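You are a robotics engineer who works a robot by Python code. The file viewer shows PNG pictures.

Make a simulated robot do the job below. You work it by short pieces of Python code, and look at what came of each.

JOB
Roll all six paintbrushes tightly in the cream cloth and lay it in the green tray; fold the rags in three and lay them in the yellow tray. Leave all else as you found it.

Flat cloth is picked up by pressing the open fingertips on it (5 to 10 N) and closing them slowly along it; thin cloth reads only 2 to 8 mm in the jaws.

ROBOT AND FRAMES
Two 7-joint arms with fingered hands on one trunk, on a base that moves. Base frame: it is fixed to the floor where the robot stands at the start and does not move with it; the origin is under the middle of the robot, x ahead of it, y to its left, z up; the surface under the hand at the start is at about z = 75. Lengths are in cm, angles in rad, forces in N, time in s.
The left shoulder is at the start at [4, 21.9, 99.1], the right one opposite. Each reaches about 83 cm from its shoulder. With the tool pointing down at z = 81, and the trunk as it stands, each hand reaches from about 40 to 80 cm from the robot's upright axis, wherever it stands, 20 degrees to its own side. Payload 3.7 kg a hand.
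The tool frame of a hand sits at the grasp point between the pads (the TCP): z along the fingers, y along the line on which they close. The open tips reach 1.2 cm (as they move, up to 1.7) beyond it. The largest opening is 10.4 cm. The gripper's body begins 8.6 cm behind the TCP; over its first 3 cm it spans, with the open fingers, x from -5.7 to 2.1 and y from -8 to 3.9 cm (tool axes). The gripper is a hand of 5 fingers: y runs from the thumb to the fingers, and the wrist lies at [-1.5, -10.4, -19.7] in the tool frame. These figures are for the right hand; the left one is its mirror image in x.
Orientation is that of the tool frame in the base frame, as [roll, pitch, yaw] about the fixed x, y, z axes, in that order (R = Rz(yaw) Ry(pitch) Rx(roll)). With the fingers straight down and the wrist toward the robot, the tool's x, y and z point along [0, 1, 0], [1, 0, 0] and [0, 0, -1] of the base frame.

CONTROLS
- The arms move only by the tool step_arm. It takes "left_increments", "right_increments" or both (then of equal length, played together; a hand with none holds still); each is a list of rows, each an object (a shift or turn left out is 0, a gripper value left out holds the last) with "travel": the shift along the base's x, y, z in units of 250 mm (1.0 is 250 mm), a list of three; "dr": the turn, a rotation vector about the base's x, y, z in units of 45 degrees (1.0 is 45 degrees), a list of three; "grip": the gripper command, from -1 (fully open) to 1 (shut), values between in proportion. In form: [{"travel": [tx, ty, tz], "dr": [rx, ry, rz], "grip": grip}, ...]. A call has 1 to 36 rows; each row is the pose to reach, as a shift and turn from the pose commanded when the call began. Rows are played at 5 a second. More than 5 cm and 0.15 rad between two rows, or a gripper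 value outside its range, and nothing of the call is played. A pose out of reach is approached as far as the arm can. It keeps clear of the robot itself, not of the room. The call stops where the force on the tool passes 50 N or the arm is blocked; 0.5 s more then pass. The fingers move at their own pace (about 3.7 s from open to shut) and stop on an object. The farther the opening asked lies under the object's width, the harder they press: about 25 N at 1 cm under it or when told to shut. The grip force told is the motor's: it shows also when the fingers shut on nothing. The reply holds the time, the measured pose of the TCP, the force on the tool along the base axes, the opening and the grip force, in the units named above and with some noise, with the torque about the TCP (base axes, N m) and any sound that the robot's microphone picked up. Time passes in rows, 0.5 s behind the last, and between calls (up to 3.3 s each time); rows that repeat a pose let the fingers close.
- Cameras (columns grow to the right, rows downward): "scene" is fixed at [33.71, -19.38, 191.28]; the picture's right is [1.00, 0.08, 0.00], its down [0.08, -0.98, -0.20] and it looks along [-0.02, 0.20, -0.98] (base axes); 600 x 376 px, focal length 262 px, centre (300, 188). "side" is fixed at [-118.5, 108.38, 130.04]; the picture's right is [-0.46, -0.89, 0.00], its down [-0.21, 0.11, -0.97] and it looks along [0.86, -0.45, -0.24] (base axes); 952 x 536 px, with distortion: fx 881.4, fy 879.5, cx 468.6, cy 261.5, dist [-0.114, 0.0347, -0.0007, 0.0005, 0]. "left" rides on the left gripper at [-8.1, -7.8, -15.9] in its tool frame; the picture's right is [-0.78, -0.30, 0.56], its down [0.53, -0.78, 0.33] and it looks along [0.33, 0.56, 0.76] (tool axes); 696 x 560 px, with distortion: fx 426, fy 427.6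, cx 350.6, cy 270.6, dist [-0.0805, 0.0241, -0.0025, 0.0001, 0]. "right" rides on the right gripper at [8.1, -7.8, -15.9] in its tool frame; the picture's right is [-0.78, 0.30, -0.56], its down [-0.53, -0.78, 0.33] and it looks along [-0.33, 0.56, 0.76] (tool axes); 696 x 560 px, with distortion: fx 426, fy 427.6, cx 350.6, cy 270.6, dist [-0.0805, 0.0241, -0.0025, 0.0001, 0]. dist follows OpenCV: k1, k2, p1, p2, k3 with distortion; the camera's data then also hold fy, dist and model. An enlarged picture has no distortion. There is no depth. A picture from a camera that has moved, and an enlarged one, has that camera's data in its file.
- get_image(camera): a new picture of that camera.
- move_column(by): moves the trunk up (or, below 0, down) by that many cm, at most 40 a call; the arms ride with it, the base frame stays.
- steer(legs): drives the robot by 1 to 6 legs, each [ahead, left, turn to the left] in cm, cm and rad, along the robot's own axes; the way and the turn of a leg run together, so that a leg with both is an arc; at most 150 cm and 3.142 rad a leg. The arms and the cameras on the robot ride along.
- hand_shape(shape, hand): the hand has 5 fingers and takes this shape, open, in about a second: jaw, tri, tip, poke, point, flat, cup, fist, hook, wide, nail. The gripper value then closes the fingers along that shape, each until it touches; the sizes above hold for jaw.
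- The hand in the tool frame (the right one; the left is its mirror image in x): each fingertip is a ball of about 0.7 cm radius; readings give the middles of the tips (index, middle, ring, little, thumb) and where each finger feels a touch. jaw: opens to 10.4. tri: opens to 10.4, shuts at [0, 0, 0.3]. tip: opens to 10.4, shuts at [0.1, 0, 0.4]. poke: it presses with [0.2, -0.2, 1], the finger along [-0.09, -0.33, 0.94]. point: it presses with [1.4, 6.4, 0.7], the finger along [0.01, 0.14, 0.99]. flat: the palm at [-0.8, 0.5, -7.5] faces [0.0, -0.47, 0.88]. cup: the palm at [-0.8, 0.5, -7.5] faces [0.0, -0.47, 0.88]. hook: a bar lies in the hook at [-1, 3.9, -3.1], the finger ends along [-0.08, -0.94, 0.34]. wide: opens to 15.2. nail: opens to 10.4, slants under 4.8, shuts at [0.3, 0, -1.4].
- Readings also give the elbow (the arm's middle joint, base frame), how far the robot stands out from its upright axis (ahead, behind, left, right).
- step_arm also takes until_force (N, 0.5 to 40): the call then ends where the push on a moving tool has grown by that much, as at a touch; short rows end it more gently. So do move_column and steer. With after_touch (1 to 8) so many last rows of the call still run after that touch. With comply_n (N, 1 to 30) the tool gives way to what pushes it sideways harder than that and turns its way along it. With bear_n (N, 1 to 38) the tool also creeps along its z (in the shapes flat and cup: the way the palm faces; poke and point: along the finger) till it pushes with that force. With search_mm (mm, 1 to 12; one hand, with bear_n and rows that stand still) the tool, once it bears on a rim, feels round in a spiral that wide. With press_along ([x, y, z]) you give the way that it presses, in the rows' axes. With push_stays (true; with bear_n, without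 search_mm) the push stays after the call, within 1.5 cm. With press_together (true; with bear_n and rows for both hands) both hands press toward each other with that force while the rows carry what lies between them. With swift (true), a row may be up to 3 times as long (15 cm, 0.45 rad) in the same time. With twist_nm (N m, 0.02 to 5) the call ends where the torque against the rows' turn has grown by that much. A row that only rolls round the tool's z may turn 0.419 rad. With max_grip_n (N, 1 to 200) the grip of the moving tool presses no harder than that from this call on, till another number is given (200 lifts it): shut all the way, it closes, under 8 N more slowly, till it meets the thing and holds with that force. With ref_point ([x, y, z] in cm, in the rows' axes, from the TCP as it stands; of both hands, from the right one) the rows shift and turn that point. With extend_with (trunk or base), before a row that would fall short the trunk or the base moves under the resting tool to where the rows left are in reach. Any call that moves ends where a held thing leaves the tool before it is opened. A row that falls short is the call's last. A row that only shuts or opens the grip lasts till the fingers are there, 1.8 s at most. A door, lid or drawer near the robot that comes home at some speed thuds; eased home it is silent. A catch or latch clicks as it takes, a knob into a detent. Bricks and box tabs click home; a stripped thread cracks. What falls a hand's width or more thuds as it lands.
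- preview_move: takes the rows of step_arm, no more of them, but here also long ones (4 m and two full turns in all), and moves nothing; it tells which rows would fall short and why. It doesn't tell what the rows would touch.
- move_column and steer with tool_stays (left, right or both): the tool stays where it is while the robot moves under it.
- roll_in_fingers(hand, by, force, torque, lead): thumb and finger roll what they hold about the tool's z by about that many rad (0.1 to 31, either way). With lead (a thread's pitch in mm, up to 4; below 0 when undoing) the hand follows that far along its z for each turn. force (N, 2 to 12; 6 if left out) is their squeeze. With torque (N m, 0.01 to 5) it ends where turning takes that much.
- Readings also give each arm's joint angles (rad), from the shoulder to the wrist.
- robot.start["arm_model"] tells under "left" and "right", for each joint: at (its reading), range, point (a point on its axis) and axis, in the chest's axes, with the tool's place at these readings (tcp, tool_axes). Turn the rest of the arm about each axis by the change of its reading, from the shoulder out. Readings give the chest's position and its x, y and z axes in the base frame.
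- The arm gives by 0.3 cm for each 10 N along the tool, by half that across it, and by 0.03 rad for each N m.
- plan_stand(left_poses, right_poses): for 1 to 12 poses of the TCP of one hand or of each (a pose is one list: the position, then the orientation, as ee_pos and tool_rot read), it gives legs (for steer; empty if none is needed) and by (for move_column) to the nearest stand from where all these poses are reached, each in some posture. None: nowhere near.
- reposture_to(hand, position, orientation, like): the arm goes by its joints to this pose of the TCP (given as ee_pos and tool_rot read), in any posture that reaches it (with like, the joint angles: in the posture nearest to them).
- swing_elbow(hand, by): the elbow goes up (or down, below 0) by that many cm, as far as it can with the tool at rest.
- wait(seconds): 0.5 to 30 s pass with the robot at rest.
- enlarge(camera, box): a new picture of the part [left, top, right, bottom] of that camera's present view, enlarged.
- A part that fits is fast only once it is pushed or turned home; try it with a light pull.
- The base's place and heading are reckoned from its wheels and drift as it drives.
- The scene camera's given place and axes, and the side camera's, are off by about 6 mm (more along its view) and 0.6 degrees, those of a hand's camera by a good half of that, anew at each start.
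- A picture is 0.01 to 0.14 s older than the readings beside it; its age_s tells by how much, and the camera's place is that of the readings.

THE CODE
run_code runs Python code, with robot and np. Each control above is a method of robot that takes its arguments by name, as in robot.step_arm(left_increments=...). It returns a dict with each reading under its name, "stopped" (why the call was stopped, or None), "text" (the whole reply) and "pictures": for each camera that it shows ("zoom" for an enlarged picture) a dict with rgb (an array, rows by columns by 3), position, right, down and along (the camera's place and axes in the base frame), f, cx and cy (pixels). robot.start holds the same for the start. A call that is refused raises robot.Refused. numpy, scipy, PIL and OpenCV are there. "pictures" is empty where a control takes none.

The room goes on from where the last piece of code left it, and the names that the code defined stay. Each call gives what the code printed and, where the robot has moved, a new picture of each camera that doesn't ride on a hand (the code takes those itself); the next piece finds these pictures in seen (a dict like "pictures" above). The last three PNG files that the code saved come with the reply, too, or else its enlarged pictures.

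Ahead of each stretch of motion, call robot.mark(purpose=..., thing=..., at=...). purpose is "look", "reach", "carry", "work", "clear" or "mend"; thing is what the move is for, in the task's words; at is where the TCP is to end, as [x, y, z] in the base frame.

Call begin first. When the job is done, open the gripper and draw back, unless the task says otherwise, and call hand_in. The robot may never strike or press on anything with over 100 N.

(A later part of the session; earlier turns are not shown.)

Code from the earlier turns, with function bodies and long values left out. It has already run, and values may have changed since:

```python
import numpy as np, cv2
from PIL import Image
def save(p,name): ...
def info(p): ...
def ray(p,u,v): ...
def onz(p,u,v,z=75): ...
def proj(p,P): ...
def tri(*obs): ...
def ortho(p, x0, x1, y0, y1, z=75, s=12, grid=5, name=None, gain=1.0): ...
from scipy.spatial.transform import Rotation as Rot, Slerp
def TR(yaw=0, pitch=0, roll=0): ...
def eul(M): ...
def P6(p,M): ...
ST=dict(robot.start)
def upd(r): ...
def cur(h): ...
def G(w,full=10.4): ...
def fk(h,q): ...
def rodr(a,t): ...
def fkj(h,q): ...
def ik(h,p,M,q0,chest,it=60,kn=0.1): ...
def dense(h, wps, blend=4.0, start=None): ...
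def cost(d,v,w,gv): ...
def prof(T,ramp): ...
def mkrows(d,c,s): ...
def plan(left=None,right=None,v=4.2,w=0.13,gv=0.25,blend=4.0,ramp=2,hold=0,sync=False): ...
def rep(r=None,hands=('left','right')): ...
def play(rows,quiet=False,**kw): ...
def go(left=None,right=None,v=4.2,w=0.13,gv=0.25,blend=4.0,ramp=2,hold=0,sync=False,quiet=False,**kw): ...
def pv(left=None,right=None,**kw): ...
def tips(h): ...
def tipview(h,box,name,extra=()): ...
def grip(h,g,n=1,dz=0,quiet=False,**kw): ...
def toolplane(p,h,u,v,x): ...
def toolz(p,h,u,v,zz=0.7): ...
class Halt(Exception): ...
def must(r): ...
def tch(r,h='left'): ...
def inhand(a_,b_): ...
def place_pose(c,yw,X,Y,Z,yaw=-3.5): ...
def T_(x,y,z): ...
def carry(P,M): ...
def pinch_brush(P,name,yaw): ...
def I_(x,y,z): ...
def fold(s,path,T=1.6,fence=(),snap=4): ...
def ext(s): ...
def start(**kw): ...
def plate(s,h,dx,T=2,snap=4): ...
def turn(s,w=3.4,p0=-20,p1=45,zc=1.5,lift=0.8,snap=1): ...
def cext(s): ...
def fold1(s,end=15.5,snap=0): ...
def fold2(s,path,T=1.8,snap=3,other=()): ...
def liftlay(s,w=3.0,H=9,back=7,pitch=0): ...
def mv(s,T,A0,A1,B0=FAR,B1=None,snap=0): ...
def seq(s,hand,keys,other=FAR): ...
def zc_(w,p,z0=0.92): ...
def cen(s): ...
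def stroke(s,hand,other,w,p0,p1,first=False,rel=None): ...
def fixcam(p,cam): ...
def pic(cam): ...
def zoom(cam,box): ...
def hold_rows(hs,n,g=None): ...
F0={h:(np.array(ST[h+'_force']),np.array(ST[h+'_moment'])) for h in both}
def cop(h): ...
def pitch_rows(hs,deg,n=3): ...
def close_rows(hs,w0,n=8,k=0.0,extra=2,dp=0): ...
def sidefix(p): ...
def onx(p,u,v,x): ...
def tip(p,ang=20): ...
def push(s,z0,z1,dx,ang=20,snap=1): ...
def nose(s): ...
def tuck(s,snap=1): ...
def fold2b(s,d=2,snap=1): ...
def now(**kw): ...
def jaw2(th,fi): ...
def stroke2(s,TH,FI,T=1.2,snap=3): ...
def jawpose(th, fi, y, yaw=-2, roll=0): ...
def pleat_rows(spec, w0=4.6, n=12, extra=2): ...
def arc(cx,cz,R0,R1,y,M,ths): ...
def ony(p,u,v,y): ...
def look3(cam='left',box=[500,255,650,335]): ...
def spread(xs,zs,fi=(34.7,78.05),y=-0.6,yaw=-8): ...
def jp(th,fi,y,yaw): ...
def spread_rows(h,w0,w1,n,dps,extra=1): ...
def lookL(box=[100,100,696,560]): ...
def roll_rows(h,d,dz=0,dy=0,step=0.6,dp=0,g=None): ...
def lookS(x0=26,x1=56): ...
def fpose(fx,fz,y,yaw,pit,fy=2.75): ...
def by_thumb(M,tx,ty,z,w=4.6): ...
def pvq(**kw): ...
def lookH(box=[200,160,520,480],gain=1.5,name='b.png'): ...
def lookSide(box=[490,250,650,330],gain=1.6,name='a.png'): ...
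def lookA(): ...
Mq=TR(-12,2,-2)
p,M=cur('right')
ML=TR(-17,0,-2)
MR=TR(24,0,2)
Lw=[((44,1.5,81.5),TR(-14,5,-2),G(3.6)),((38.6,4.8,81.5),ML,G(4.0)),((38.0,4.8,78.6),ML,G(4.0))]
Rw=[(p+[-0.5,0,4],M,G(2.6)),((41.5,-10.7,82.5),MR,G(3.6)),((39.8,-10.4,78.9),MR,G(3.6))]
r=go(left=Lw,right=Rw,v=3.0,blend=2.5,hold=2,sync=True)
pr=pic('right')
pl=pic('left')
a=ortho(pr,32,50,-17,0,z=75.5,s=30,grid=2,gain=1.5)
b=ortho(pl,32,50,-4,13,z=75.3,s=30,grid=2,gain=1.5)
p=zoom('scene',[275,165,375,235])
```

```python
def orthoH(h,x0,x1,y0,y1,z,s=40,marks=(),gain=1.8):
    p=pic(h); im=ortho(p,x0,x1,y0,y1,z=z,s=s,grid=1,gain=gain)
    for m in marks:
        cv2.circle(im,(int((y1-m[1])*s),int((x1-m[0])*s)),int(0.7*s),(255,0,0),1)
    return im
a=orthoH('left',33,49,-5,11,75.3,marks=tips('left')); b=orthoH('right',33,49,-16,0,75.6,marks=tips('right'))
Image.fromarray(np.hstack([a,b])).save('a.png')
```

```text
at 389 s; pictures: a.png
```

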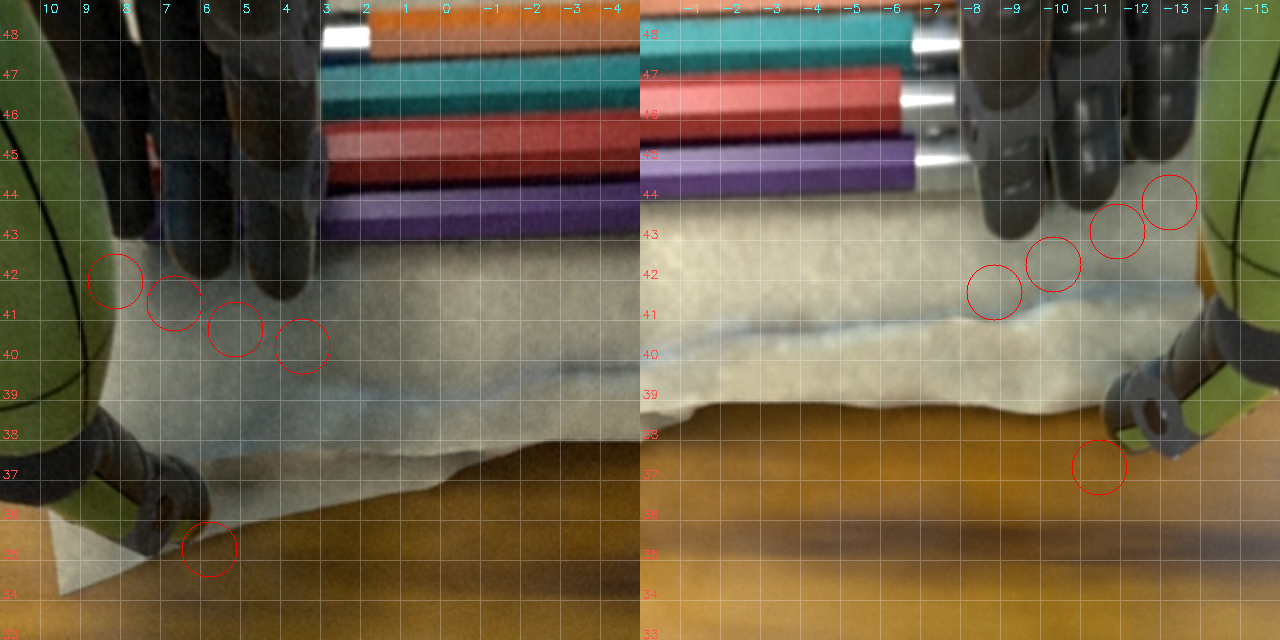

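```python
robot.mark(purpose='reach',thing='cream cloth, near flap',at=[38.4,4.7,76.1])
ML=TR(-17,0,-2); MR=TR(24,0,2)
r=go(left=[(np.array([38.45,4.7,77.4]),ML,G(2.95)),(np.array([38.45,4.7,76.3]),ML,G(2.95))],
     right=[(np.array([39.85,-10.4,77.7]),MR,G(3.5)),(np.array([39.85,-10.4,76.6]),MR,G(3.5))],v=1.0,until_force=10)
hs=['left','right']
r=play(hold_rows(hs,4),bear_n=7.5)
for h in hs: print(h,cop(h)); tch(r,h); print(tips(h).round(2))
lookH(); lookSide()
```

```text
| left joints allow a turn about the tool's z of: [2.269, -2.443]
  | right joints allow a turn about the tool's z of: [2.793, -0.349]
left t 390.8 p [38.48  4.72 76.33] ypr [-17.2  -0.   -2. ] F [0.1, -0.3, 0.1] w 2.79 gf 0.1 q [ 1.06  0.53 -1.39  1.73  0.61 -1.13  1.  ] el [16. 36. 98.]
right t 390.8 p [ 39.88 -10.41  76.64] ypr [24.   0.1  2. ] F [-0.2, 0.3, 0.3] w 3.53 gf 0.1 q [ 1.35  0.68 -1.75  1.7  -2.3   0.8  -2.21] el [ 16. -40. 105.]
  | left joints allow a turn about the tool's z of: [2.269, -2.443]
  | right joints allow a turn about the tool's z of: [2.793, -0.349]
left t 392.1 p [38.53  4.68 75.94] ypr [-17.2  -0.1  -2.1] F [-0.5, 0.2, 8.9] w 2.93 gf 0.0 q [ 1.05  0.52 -1.39  1.71  0.61 -1.12  1.  ] el [16. 36. 97.]
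right t 392.1 p [ 39.98 -10.37  76.35] ypr [23.9 -0.4  2. ] F [-0.4, -0.9, 7.5] w 3.56 gf 0.1 q [ 1.34  0.67 -1.75  1.69 -2.31  0.79 -2.2 ] el [ 16. -40. 105.]
left (array([ 0.02, -1.78]), array([-0.7,  0.4,  8.4]))
  tips [[-0.54, 2.08, 0.41], [1.09, 2.2, 0.38], [2.8, 2.15, -0.11], [4.17, 2.39, -1.23], [0.03, -2.32, 0.31]] touch None
[[40.35  3.53 75.55]
 [40.95  5.06 75.52]
 [41.41  6.72 75.95]
 [42.06  8.   77.02]
 [36.32  5.38 75.63]]
right (array([-0.12,  0.71]), array([-0.2, -1.2,  7.5]))
  tips [[0.67, 2.45, 0.35], [-1.06, 2.45, 0.27], [-2.83, 2.63, 0.01], [-4.27, 2.76, -1.16], [-0.03, -2.58, 0.25]] touch [None, None, None, None, [0.36, -3.01, 1.18]]
[[ 41.95  -8.75  76.04]
 [ 42.65 -10.34  76.06]
 [ 43.53 -11.89  76.26]
 [ 44.24 -13.19  77.38]
 [ 37.63 -11.43  76.08]]
at 392 s; pictures: scene, side, b.png, a.png
```

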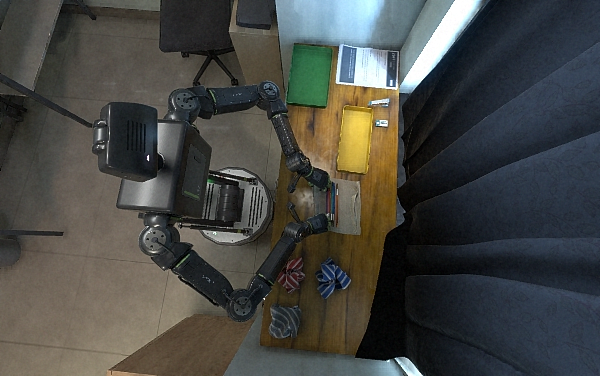

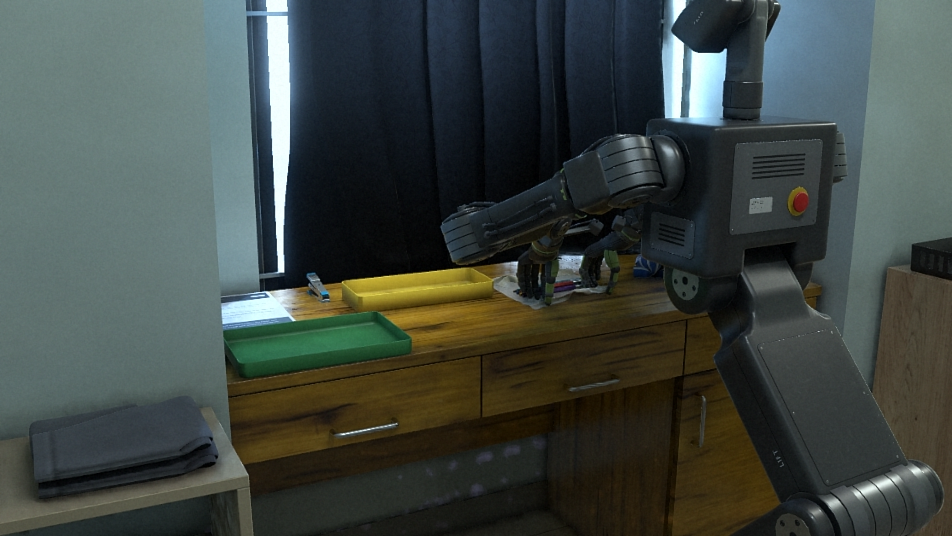

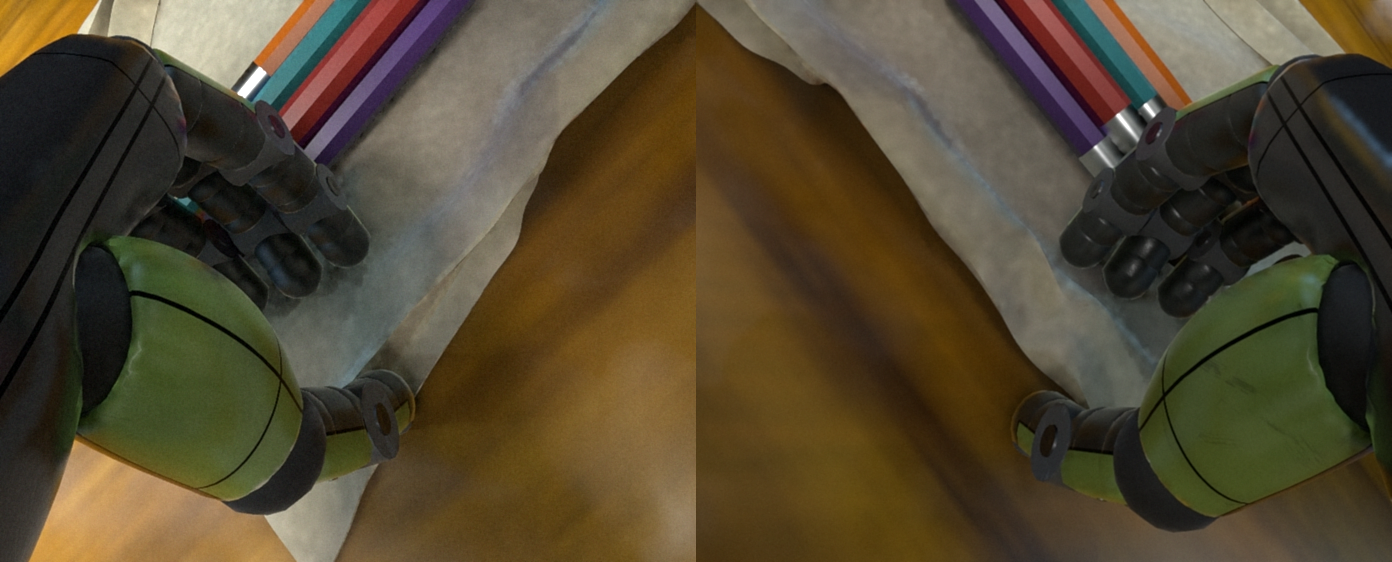

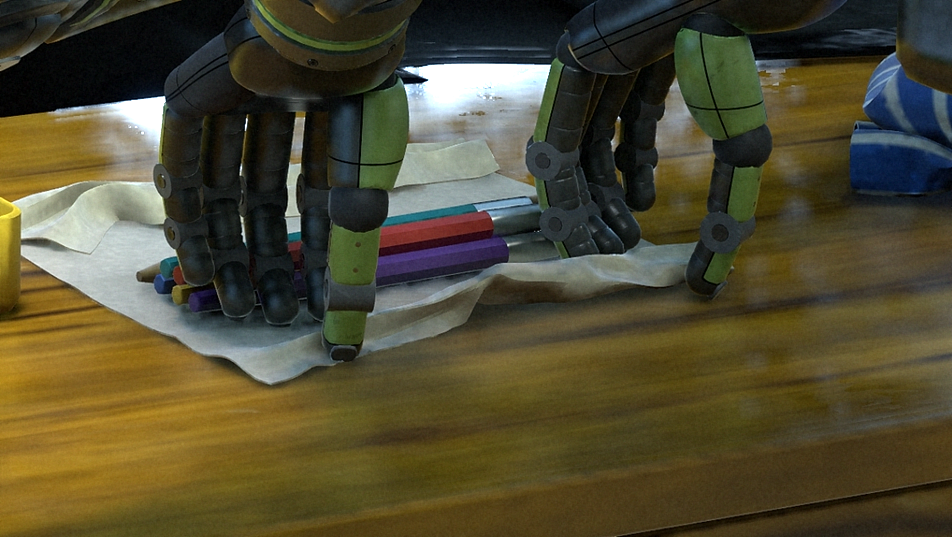

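```python
robot.mark(purpose='work',thing='cream cloth, near flap',at=[39.7,4.4,76.0])
rows={}
rows.update(pleat_rows({'left':([1.2,-0.2,0],0.5)},2.9,n=10)); rows.update(pleat_rows({'right':([1.45,0.4,0],0)},3.5,n=10))
r=play(rows,bear_n=7,max_grip_n=8)
r=play(hold_rows(hs,3,1.0),bear_n=3,max_grip_n=15)
for h in hs: tch(r,h)
lookH(); lookSide()
```

```text
| left joints allow a turn about the tool's z of: [2.094, -2.269]
  | right joints allow a turn about the tool's z of: [2.443, -0.349]
left t 394.8 p [39.7   4.5  75.76] ypr [-17.3   0.4  -1.9] F [-1.0, -0.6, 6.4] w 0.88 gf 8.6 q [ 1.06  0.5  -1.39  1.65  0.63 -1.1   0.96] el [16. 35. 97.]
right t 394.8 p [41.34 -9.86 76.17] ypr [24.1 -0.4  2.1] F [-1.1, 0.8, 6.8] w 1.21 gf 7.7 q [ 1.34  0.63 -1.75  1.62 -2.27  0.76 -2.24] el [ 17. -39. 105.]
  | left joints allow a turn about the tool's z of: [2.094, -2.269]
  | right joints allow a turn about the tool's z of: [2.443, -0.349]
left t 395.9 p [39.77  4.54 75.83] ypr [-17.2   0.5  -1.9] F [-0.5, 0.4, 3.7] w 0.52 gf 14.5 q [ 1.06  0.5  -1.39  1.65  0.63 -1.1   0.96] el [16. 35. 97.]
right t 395.9 p [41.35 -9.91 76.23] ypr [24.1 -0.2  2.1] F [-1.0, 0.1, 5.2] w 0.85 gf 15.5 q [ 1.34  0.64 -1.75  1.63 -2.27  0.77 -2.24] el [ 17. -39. 105.]
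  tips [[-0.66, 0.62, 0.4], [1.06, 0.59, 0.17], [2.77, 0.41, -0.1], [4.21, 0.59, -1.13], [-0.01, -0.41, 0.0]] touch None
  tips [[0.66, 0.93, 0.29], [-1.02, 0.78, 0.23], [-2.84, 0.69, 0.11], [-4.28, 0.82, -1.23], [0.06, -0.49, 0.06]] touch None
at 396 s; pictures: scene, side, b.png, a.png
```

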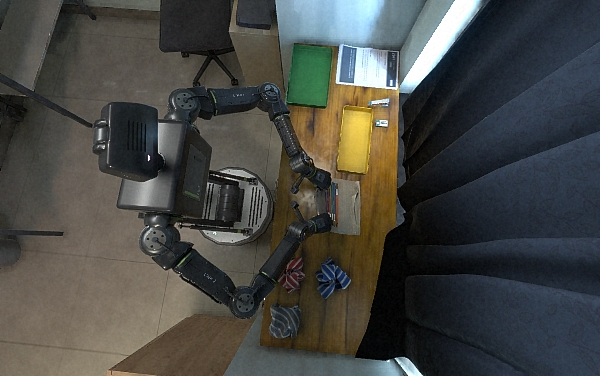

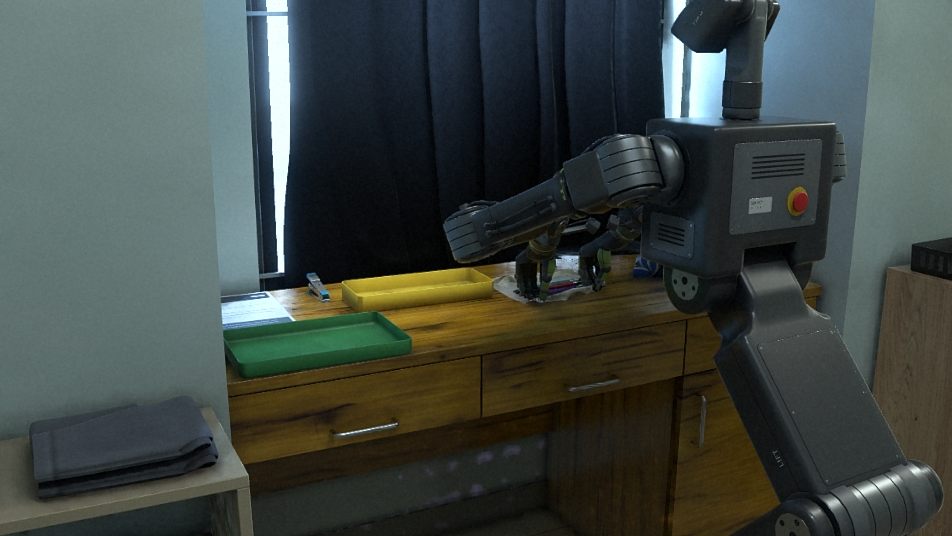

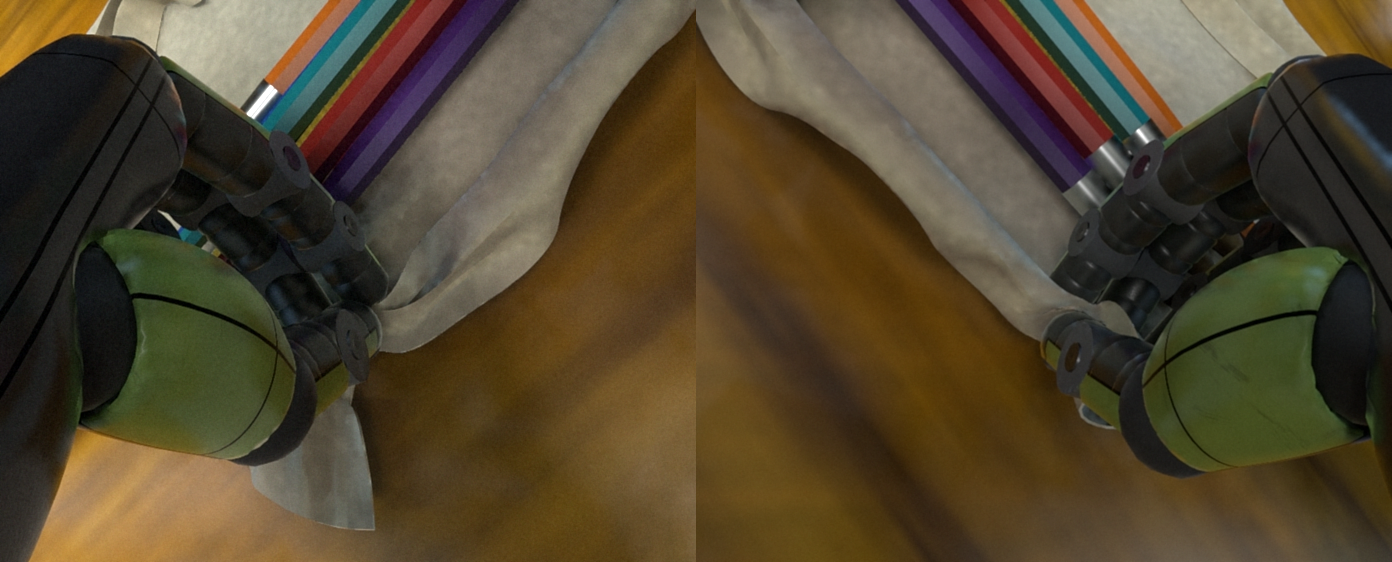

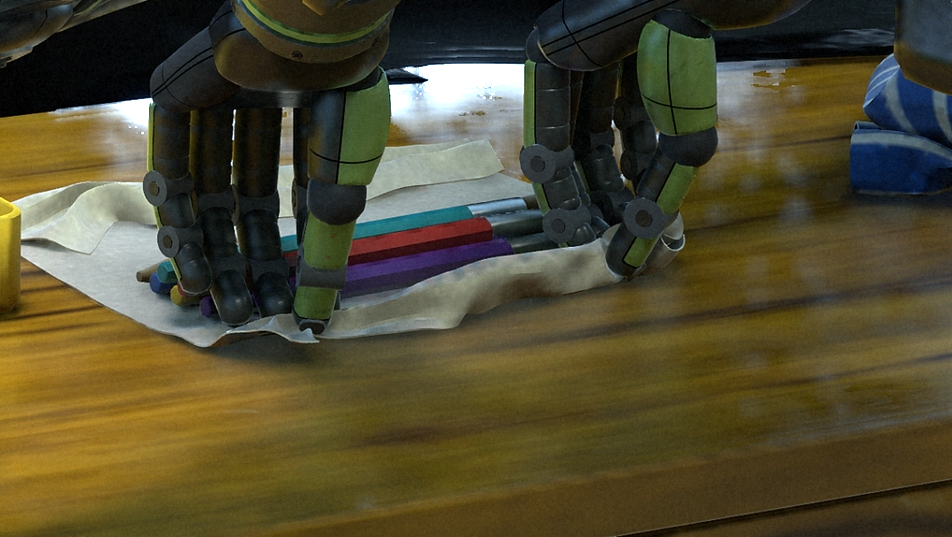

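```python
pL0,ML0=cur('left'); pR0,MR0=cur('right')
def fwd(M,deg): return Rot.from_euler('y',deg,degrees=True).as_matrix()@M
path=[(0.3,1.5,0),(1.0,2.8,2),(2.6,3.6,6),(5.5,3.8,12)]
L=[(pL0+[dx,0,dz],fwd(ML0,p),None) for dx,dz,p in path]; R=[(pR0+[dx,0,dz],fwd(MR0,p),None) for dx,dz,p in path]
print(pvq(left=L,right=R,v=0.8,blend=1))
robot.mark(purpose='work',thing='cream cloth, near flap over the brushes',at=list(L[-1][0]))
r=go(left=L,right=R,v=0.8,blend=1,sync=True)
lookH(); lookSide(); p=zoom('scene',[275,165,375,235]); ortho(p,32,64,-18,18,z=76.0,s=24,grid=2,name='c.png',gain=1.5)
```

```text
12 rows: every row is in reach
  | left joints allow a turn about the tool's z of: [1.047, -1.396]
  | right joints allow a turn about the tool's z of: [1.571, 0.0]
left t 399.1 p [45.16  4.51 79.48] ypr [-17.4  12.1  -5.6] F [0.2, -0.1, 0.0] w 0.45 gf 15.1 q [ 1.21  0.34 -1.29  1.25  1.03 -1.19  0.63] el [ 20.  31. 101.]
right t 399.1 p [46.86 -9.94 79.84] ypr [24.5 11.   6.9] F [-0.4, 0.6, 0.0] w 0.16 gf 14.7 q [ 1.43  0.46 -1.67  1.19 -1.69  0.91 -2.74] el [ 20. -34. 107.]
at 400 s; pictures: scene, side, b.png, a.png, c.png
```

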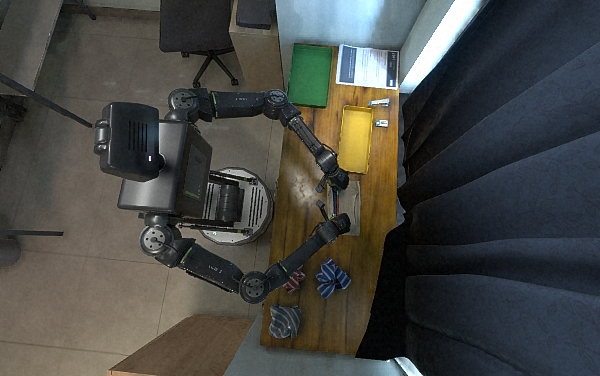

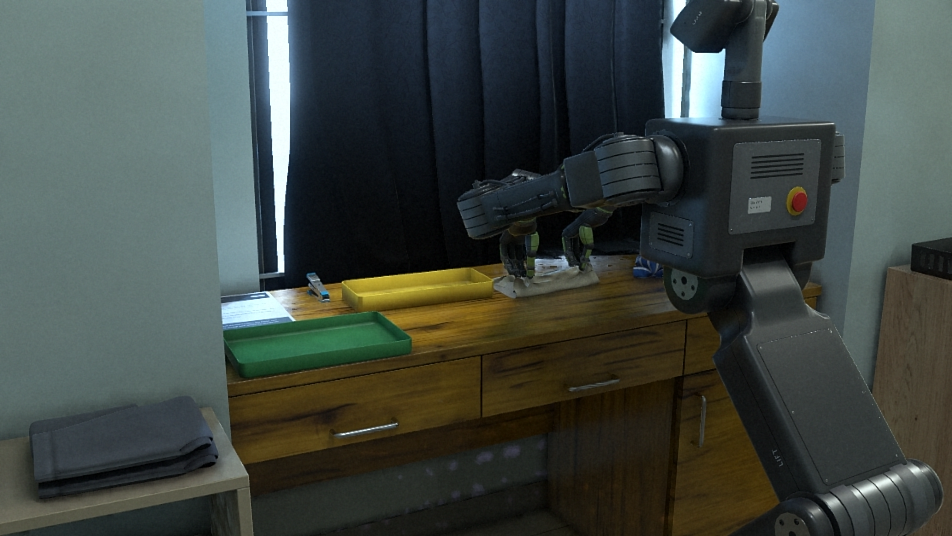

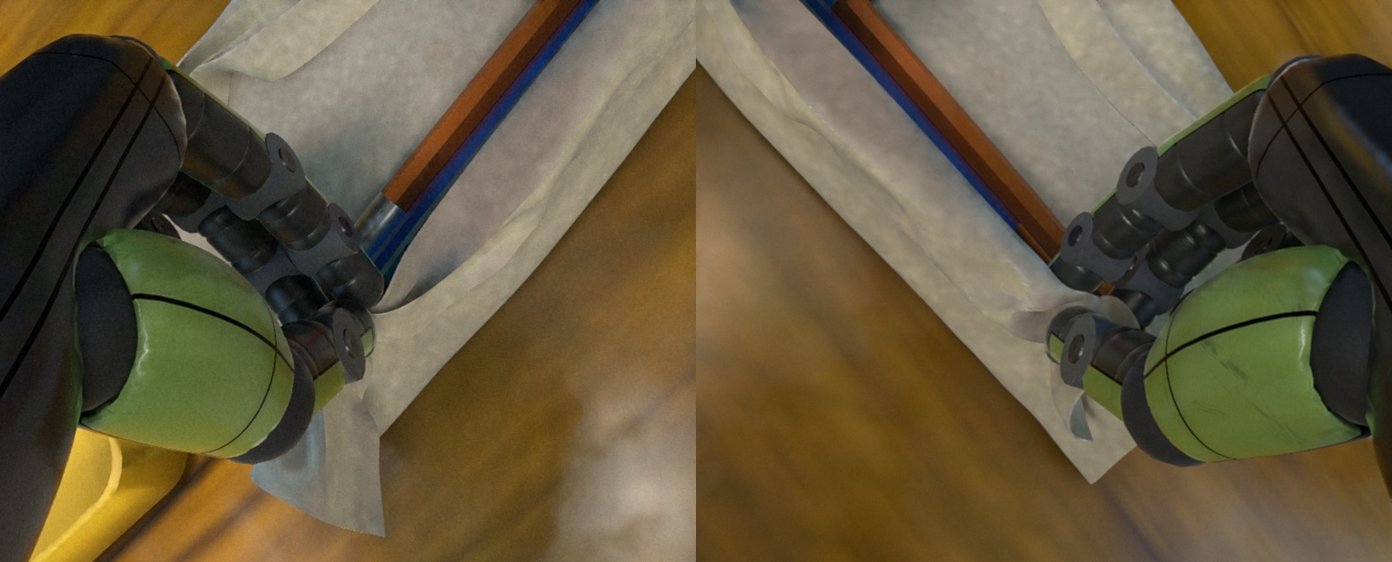

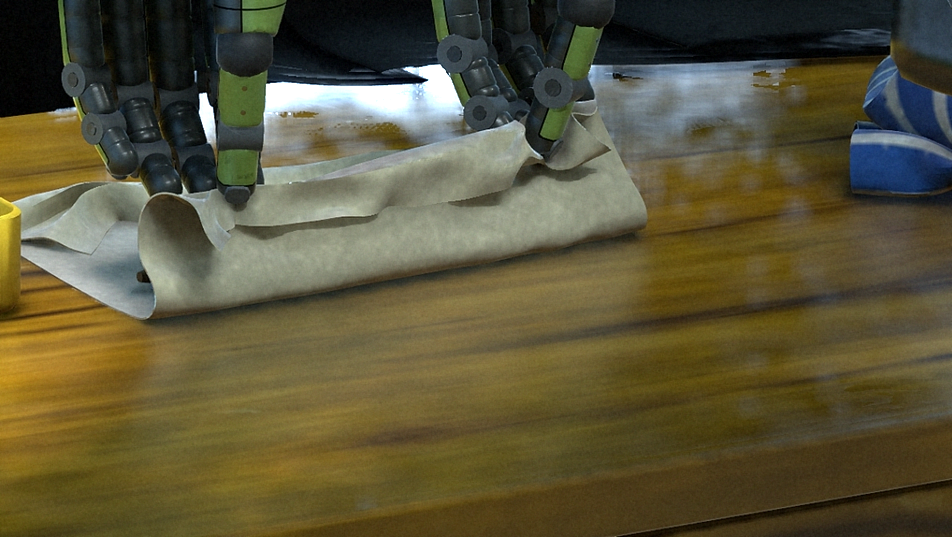

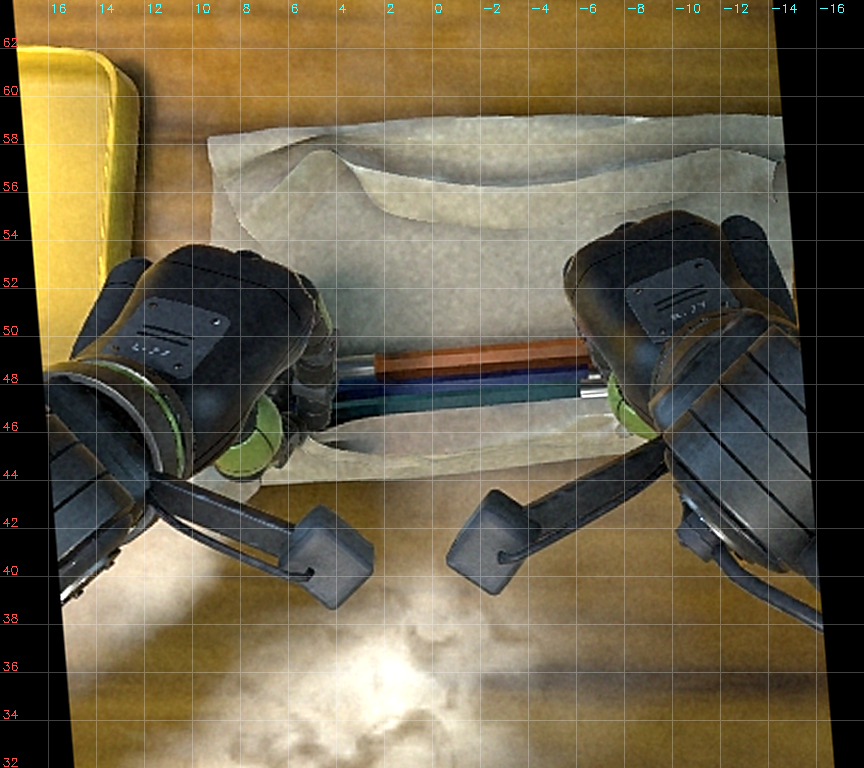

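```python
pL,ML=cur('left'); pR,MR=cur('right')
for yw,pt in [(24,10),(20,8),(18,5),(16,4),(16,0),(14,6),(12,8)]:
    R=[(pR+[2.5,0,0],TR((24+yw)/2,(11+pt)/2,4),None),(pR+[5.3,0,-0.8],TR(yw,pt,3),None)]
    print(yw,pt,pvq(right=R,v=0.8,blend=1))
L=[(pL+[2.5,0,0],TR(-19,12,-5),None),(pL+[5.3,0,-0.8],TR(-20,12,-5),None)]
print(pvq(left=L,v=0.8,blend=1))
print(robot.start['arm_model']['right'])
```

```text
24 10 9 rows: every row is in reach
20 8 9 rows: every row is in reach
18 5 9 rows: every row is in reach
16 4 9 rows: every row is in reach
16 0 9 rows: every row is in reach
14 6 9 rows: every row is in reach
12 8 9 rows: every row is in reach
9 rows: every row is in reach
{'at': [1.9916, 0.33179, -1.43606, 1.89665, -1.7579, 1.6893, -1.59645], 'range': [[-1.15192, 2.96706], [-0.40143, 2.56563], [-2.56563, 2.56563], [0.03491, 2.51327], [-2.86234, 2.86234], [-2.00713, 2.00713], [-3.00197, 3.00197]], 'point': [[3.97, -15.26, 0.03], [3.97, -22.11, 0.02], [12.18, -25.22, 3.69], [31.82, -30.59, 12.77], [33.15, -21.32, 14.78], [32.17, -1.58, 17.16], [35.5, -1.54, 12.78]], 'axis': [[0.0, -1.0, -0.002], [0.4087, 0.0018, -0.9127], [0.8629, -0.3264, 0.3858], [-0.4449, -0.1287, 0.8863], [-0.0491, 0.9916, 0.1193], [-0.7959, 0.0333, -0.6045], [0.605, 0.0065, -0.7962]], 'slides': [False, False, False, False, False, False, False], 'tcp': [42.7, 0.1, -2.51], 'tool_axes': [[0.0022, 0.9999, 0.0099], [1.0, -0.0022, 0.004], [0.004, 0.0099, -0.9999]]}
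at 400 s; pictures: scene, side
```

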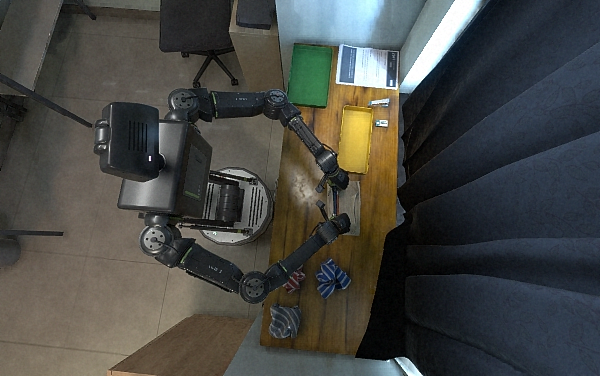

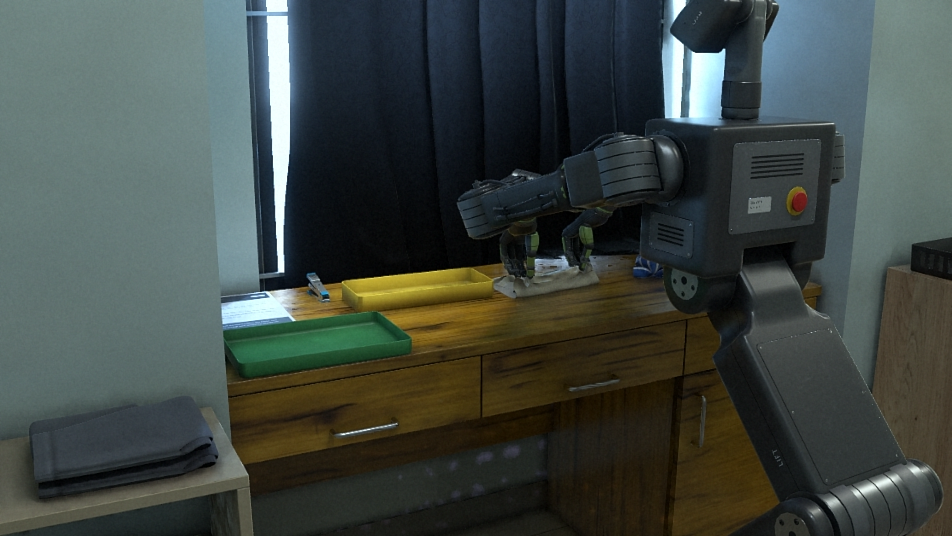

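```python
L=[(pL+[2.5,0.1,0],TR(-18,12,-5),None),(pL+[4.4,0.1,-0.3],TR(-18,12,-5),None)]
R=[(pR+[2.5,0.1,0],TR(22,10,5),None),(pR+[4.2,0.1,-0.3],TR(21,9,4),None)]
robot.mark(purpose='work',thing='cream cloth, near flap over the brushes',at=list(L[-1][0]))
r=go(left=L,right=R,v=0.7,blend=1,sync=True)
lookH(); lookSide(); p=zoom('scene',[275,165,375,235]); ortho(p,36,64,-18,18,z=76.5,s=24,grid=2,name='c.png',gain=1.5)
```

```text
| left joints allow a turn about the tool's z of: [0.698, -1.047]
  | right joints allow a turn about the tool's z of: [1.222, 0.0]
left t 402.4 p [49.59  4.59 79.13] ypr [-17.8  11.9  -4.9] F [0.1, -0.3, 0.2] w 0.45 gf 15.4 q [ 1.24  0.22 -1.27  0.96  1.07 -1.13  0.44] el [ 21.  27. 102.]
right t 402.4 p [51.09 -9.91 79.52] ypr [20.8  8.8  4.2] F [-0.3, 0.6, 0.2] w 0.16 gf 14.9 q [ 1.42  0.35 -1.67  0.99 -1.71  0.88 -2.78] el [ 21. -31. 107.]
at 402 s; pictures: scene, side, b.png, a.png, c.png
```

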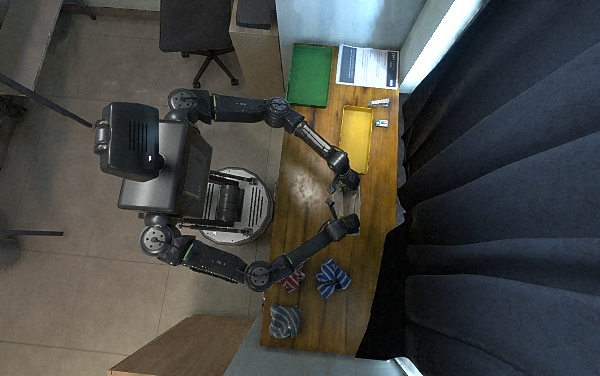

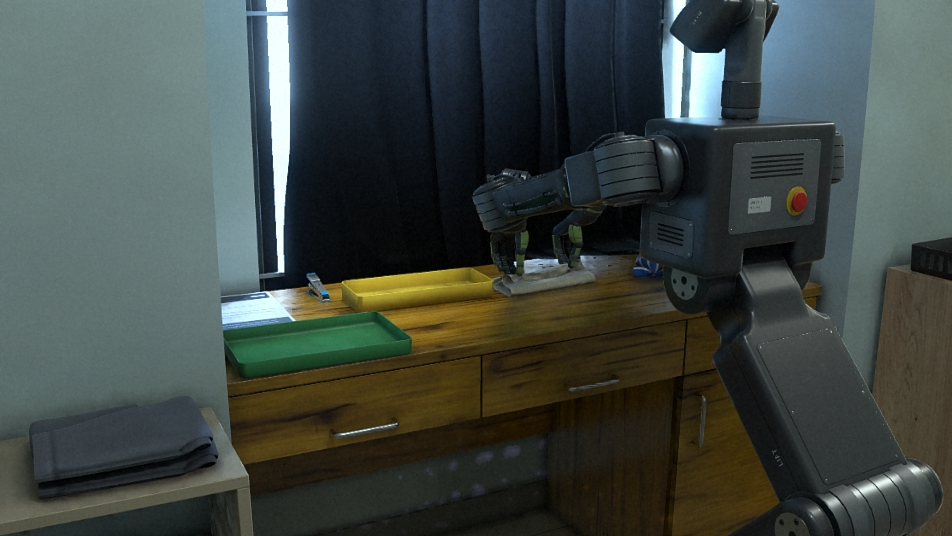

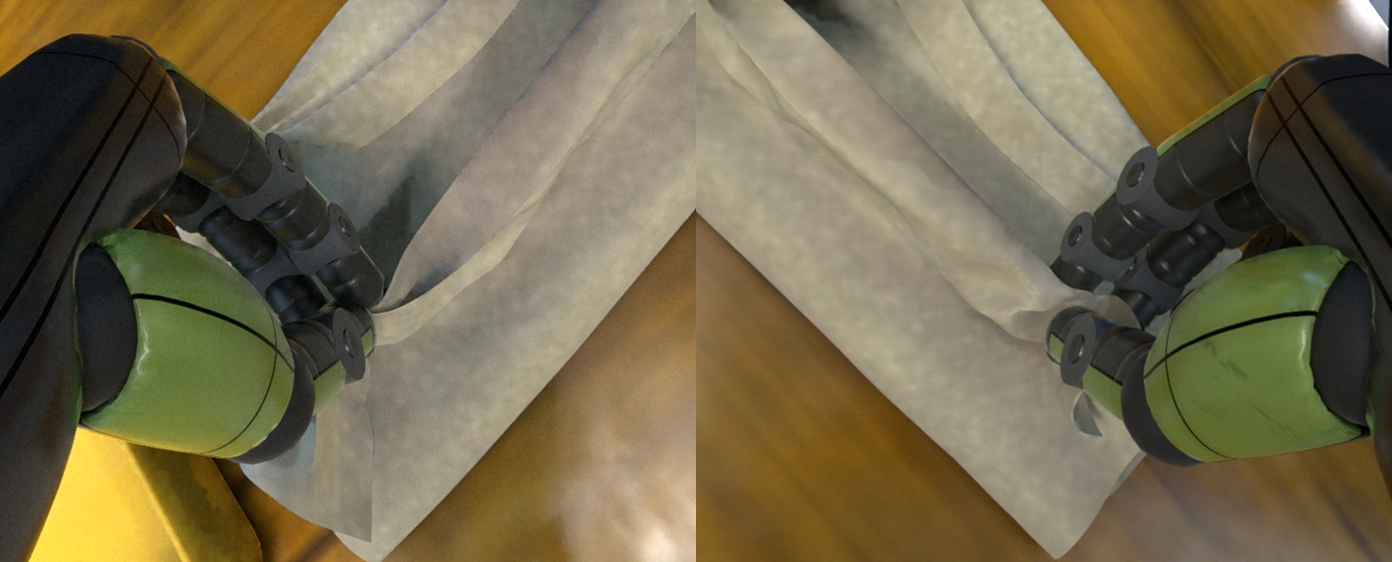

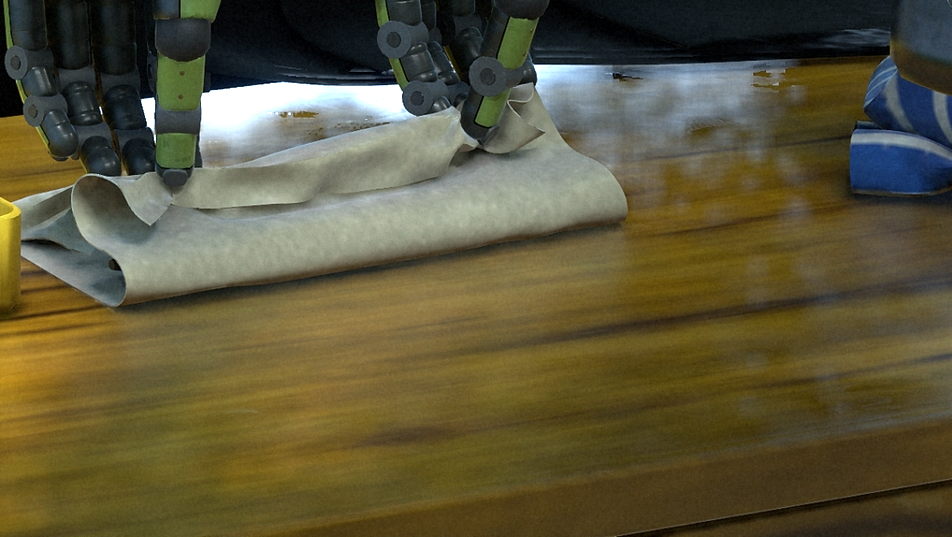

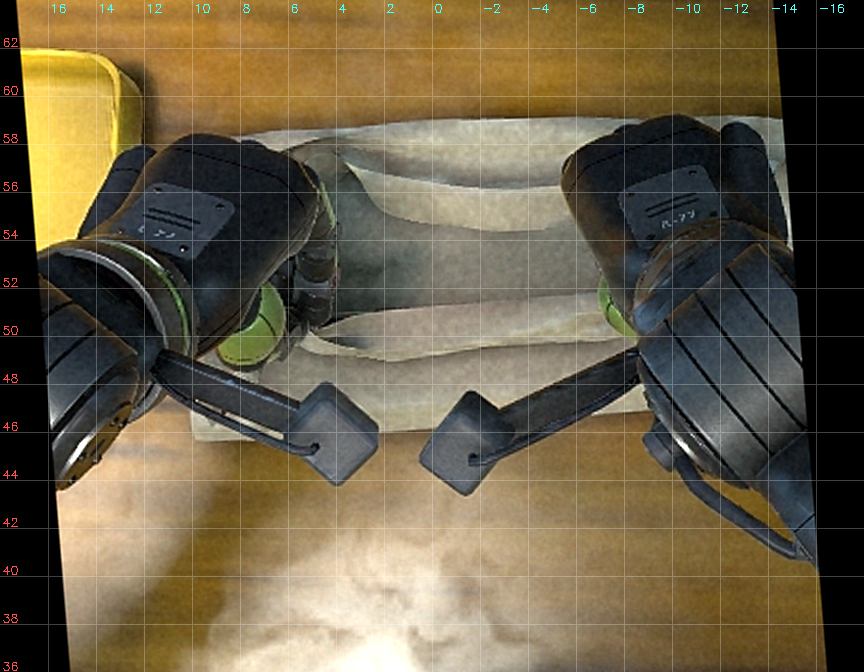

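```python
pL,ML=cur('left'); pR,MR=cur('right')
L=[(pL+[1.3,0,-0.6],TR(-18,12,-5),None),(pL+[2.2,0,-1.9],TR(-18,12,-4),None)]
R=[(pR+[1.2,0,-0.6],TR(20,8,4),None),(pR+[2.0,0,-1.9],TR(19,8,3),None)]
robot.mark(purpose='work',thing='cream cloth, near flap over the brushes',at=list(L[-1][0]))
r=go(left=L,right=R,v=0.6,blend=1,sync=True,until_force=5)
lookH(); lookSide(); p=zoom('scene',[275,165,375,235]); ortho(p,36,64,-18,18,z=76.5,s=24,grid=2,name='c.png',gain=1.5)
```

```text
| left joints allow a turn about the tool's z of: [0.349, -0.873]
  | right joints allow a turn about the tool's z of: [1.047, 0.0]
left t 404.4 p [51.81  4.51 77.28] ypr [-18.1  12.1  -3.9] F [-0.2, 0.0, 0.4] w 0.45 gf 15.4 q [ 1.25  0.11 -1.26  0.72  1.09 -1.06  0.3 ] el [ 21.  23. 102.]
right t 404.4 p [53.16 -9.88 77.61] ypr [19.1  8.   2.9] F [0.1, 0.3, 0.4] w 0.16 gf 14.9 q [ 1.39  0.26 -1.66  0.82 -1.7   0.84 -2.84] el [ 21. -28. 105.]
at 404 s; pictures: scene, side, b.png, a.png, c.png
```

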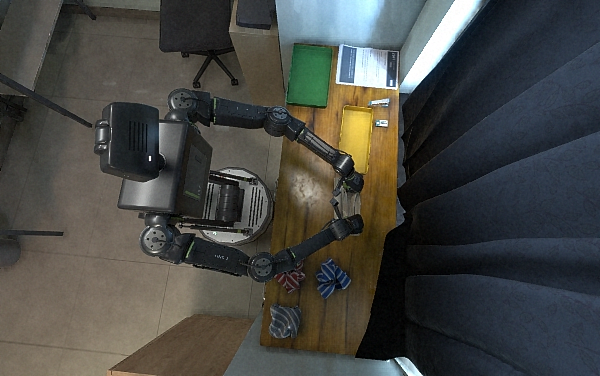

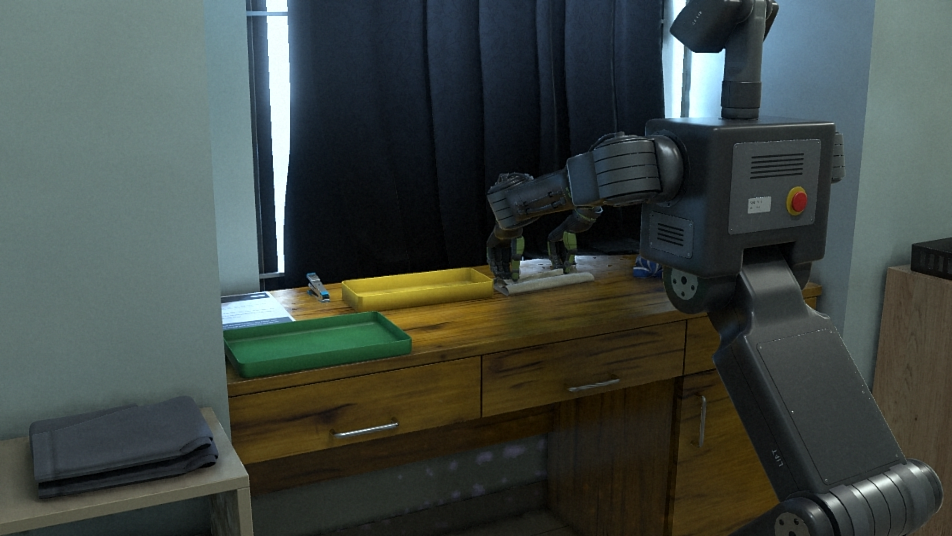

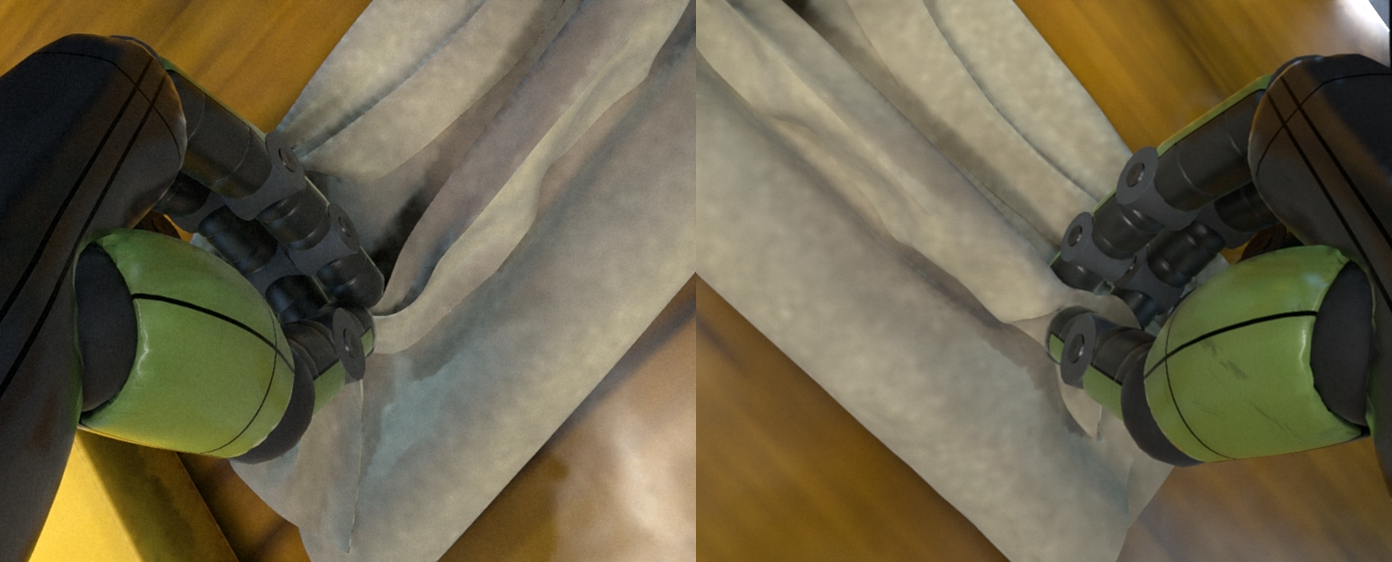

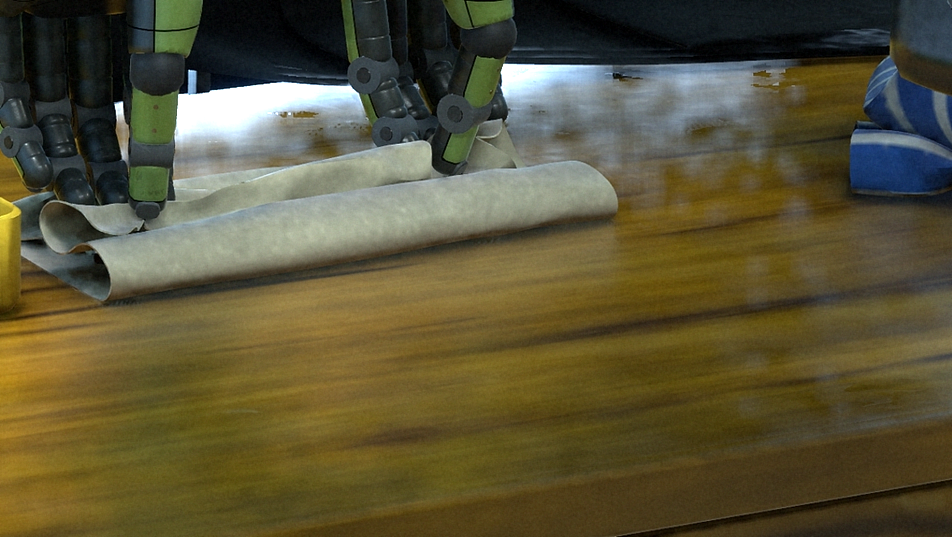

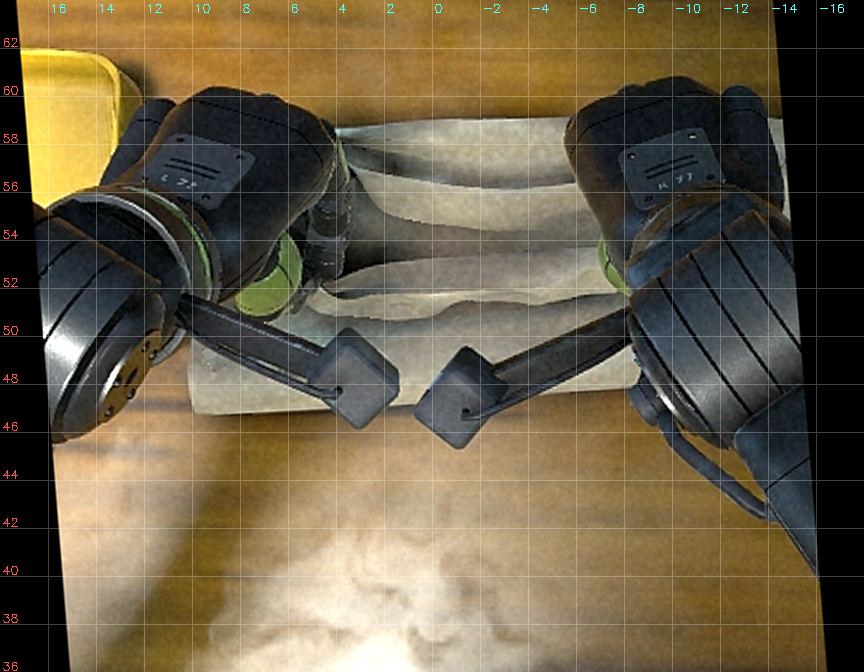

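```python
pL,ML=cur('left'); pR,MR=cur('right')
L=[(pL+[0.4,0,-0.3],ML,G(1.6)),(pL+[0.6,0,0.2],ML,G(2.4)),(pL+[1.2,0,3.8],TR(-18,2,-2),G(3.0))]
R=[(pR+[0.4,0,-0.3],MR,G(1.6)),(pR+[0.6,0,0.2],MR,G(2.4)),(pR+[1.2,0,3.8],TR(18,0,2),G(3.0))]
robot.mark(purpose='clear',thing='cream cloth, near flap',at=list(L[-1][0]))
r=go(left=L,right=R,v=1.0,gv=0.1,blend=0.5,sync=True)
lookH([150,60,600,480]); lookSide([480,250,620,320]); p=zoom('scene',[290,165,375,235]); ortho(p,42,64,-18,18,z=76.5,s=24,grid=2,name='c.png',gain=1.5)
```

```text
| left joints allow a turn about the tool's z of: [0.698, -1.222]
  | right joints allow a turn about the tool's z of: [1.222, -0.175]
left t 407.2 p [52.95  4.59 81.1 ] ypr [-17.9   1.9  -1.9] F [0.1, 0.0, 0.4] w 2.86 gf 0.0 q [ 1.26  0.24 -1.31  1.    0.98 -0.99  0.5 ] el [ 21.  28. 102.]
right t 407.2 p [54.35 -9.94 81.45] ypr [17.7 -0.   1.7] F [-0.1, 0.4, 0.0] w 2.84 gf 0.0 q [ 1.45  0.36 -1.7   1.01 -1.86  0.76 -2.63] el [ 21. -31. 107.]
at 407 s; pictures: scene, side, b.png, a.png, c.png
```

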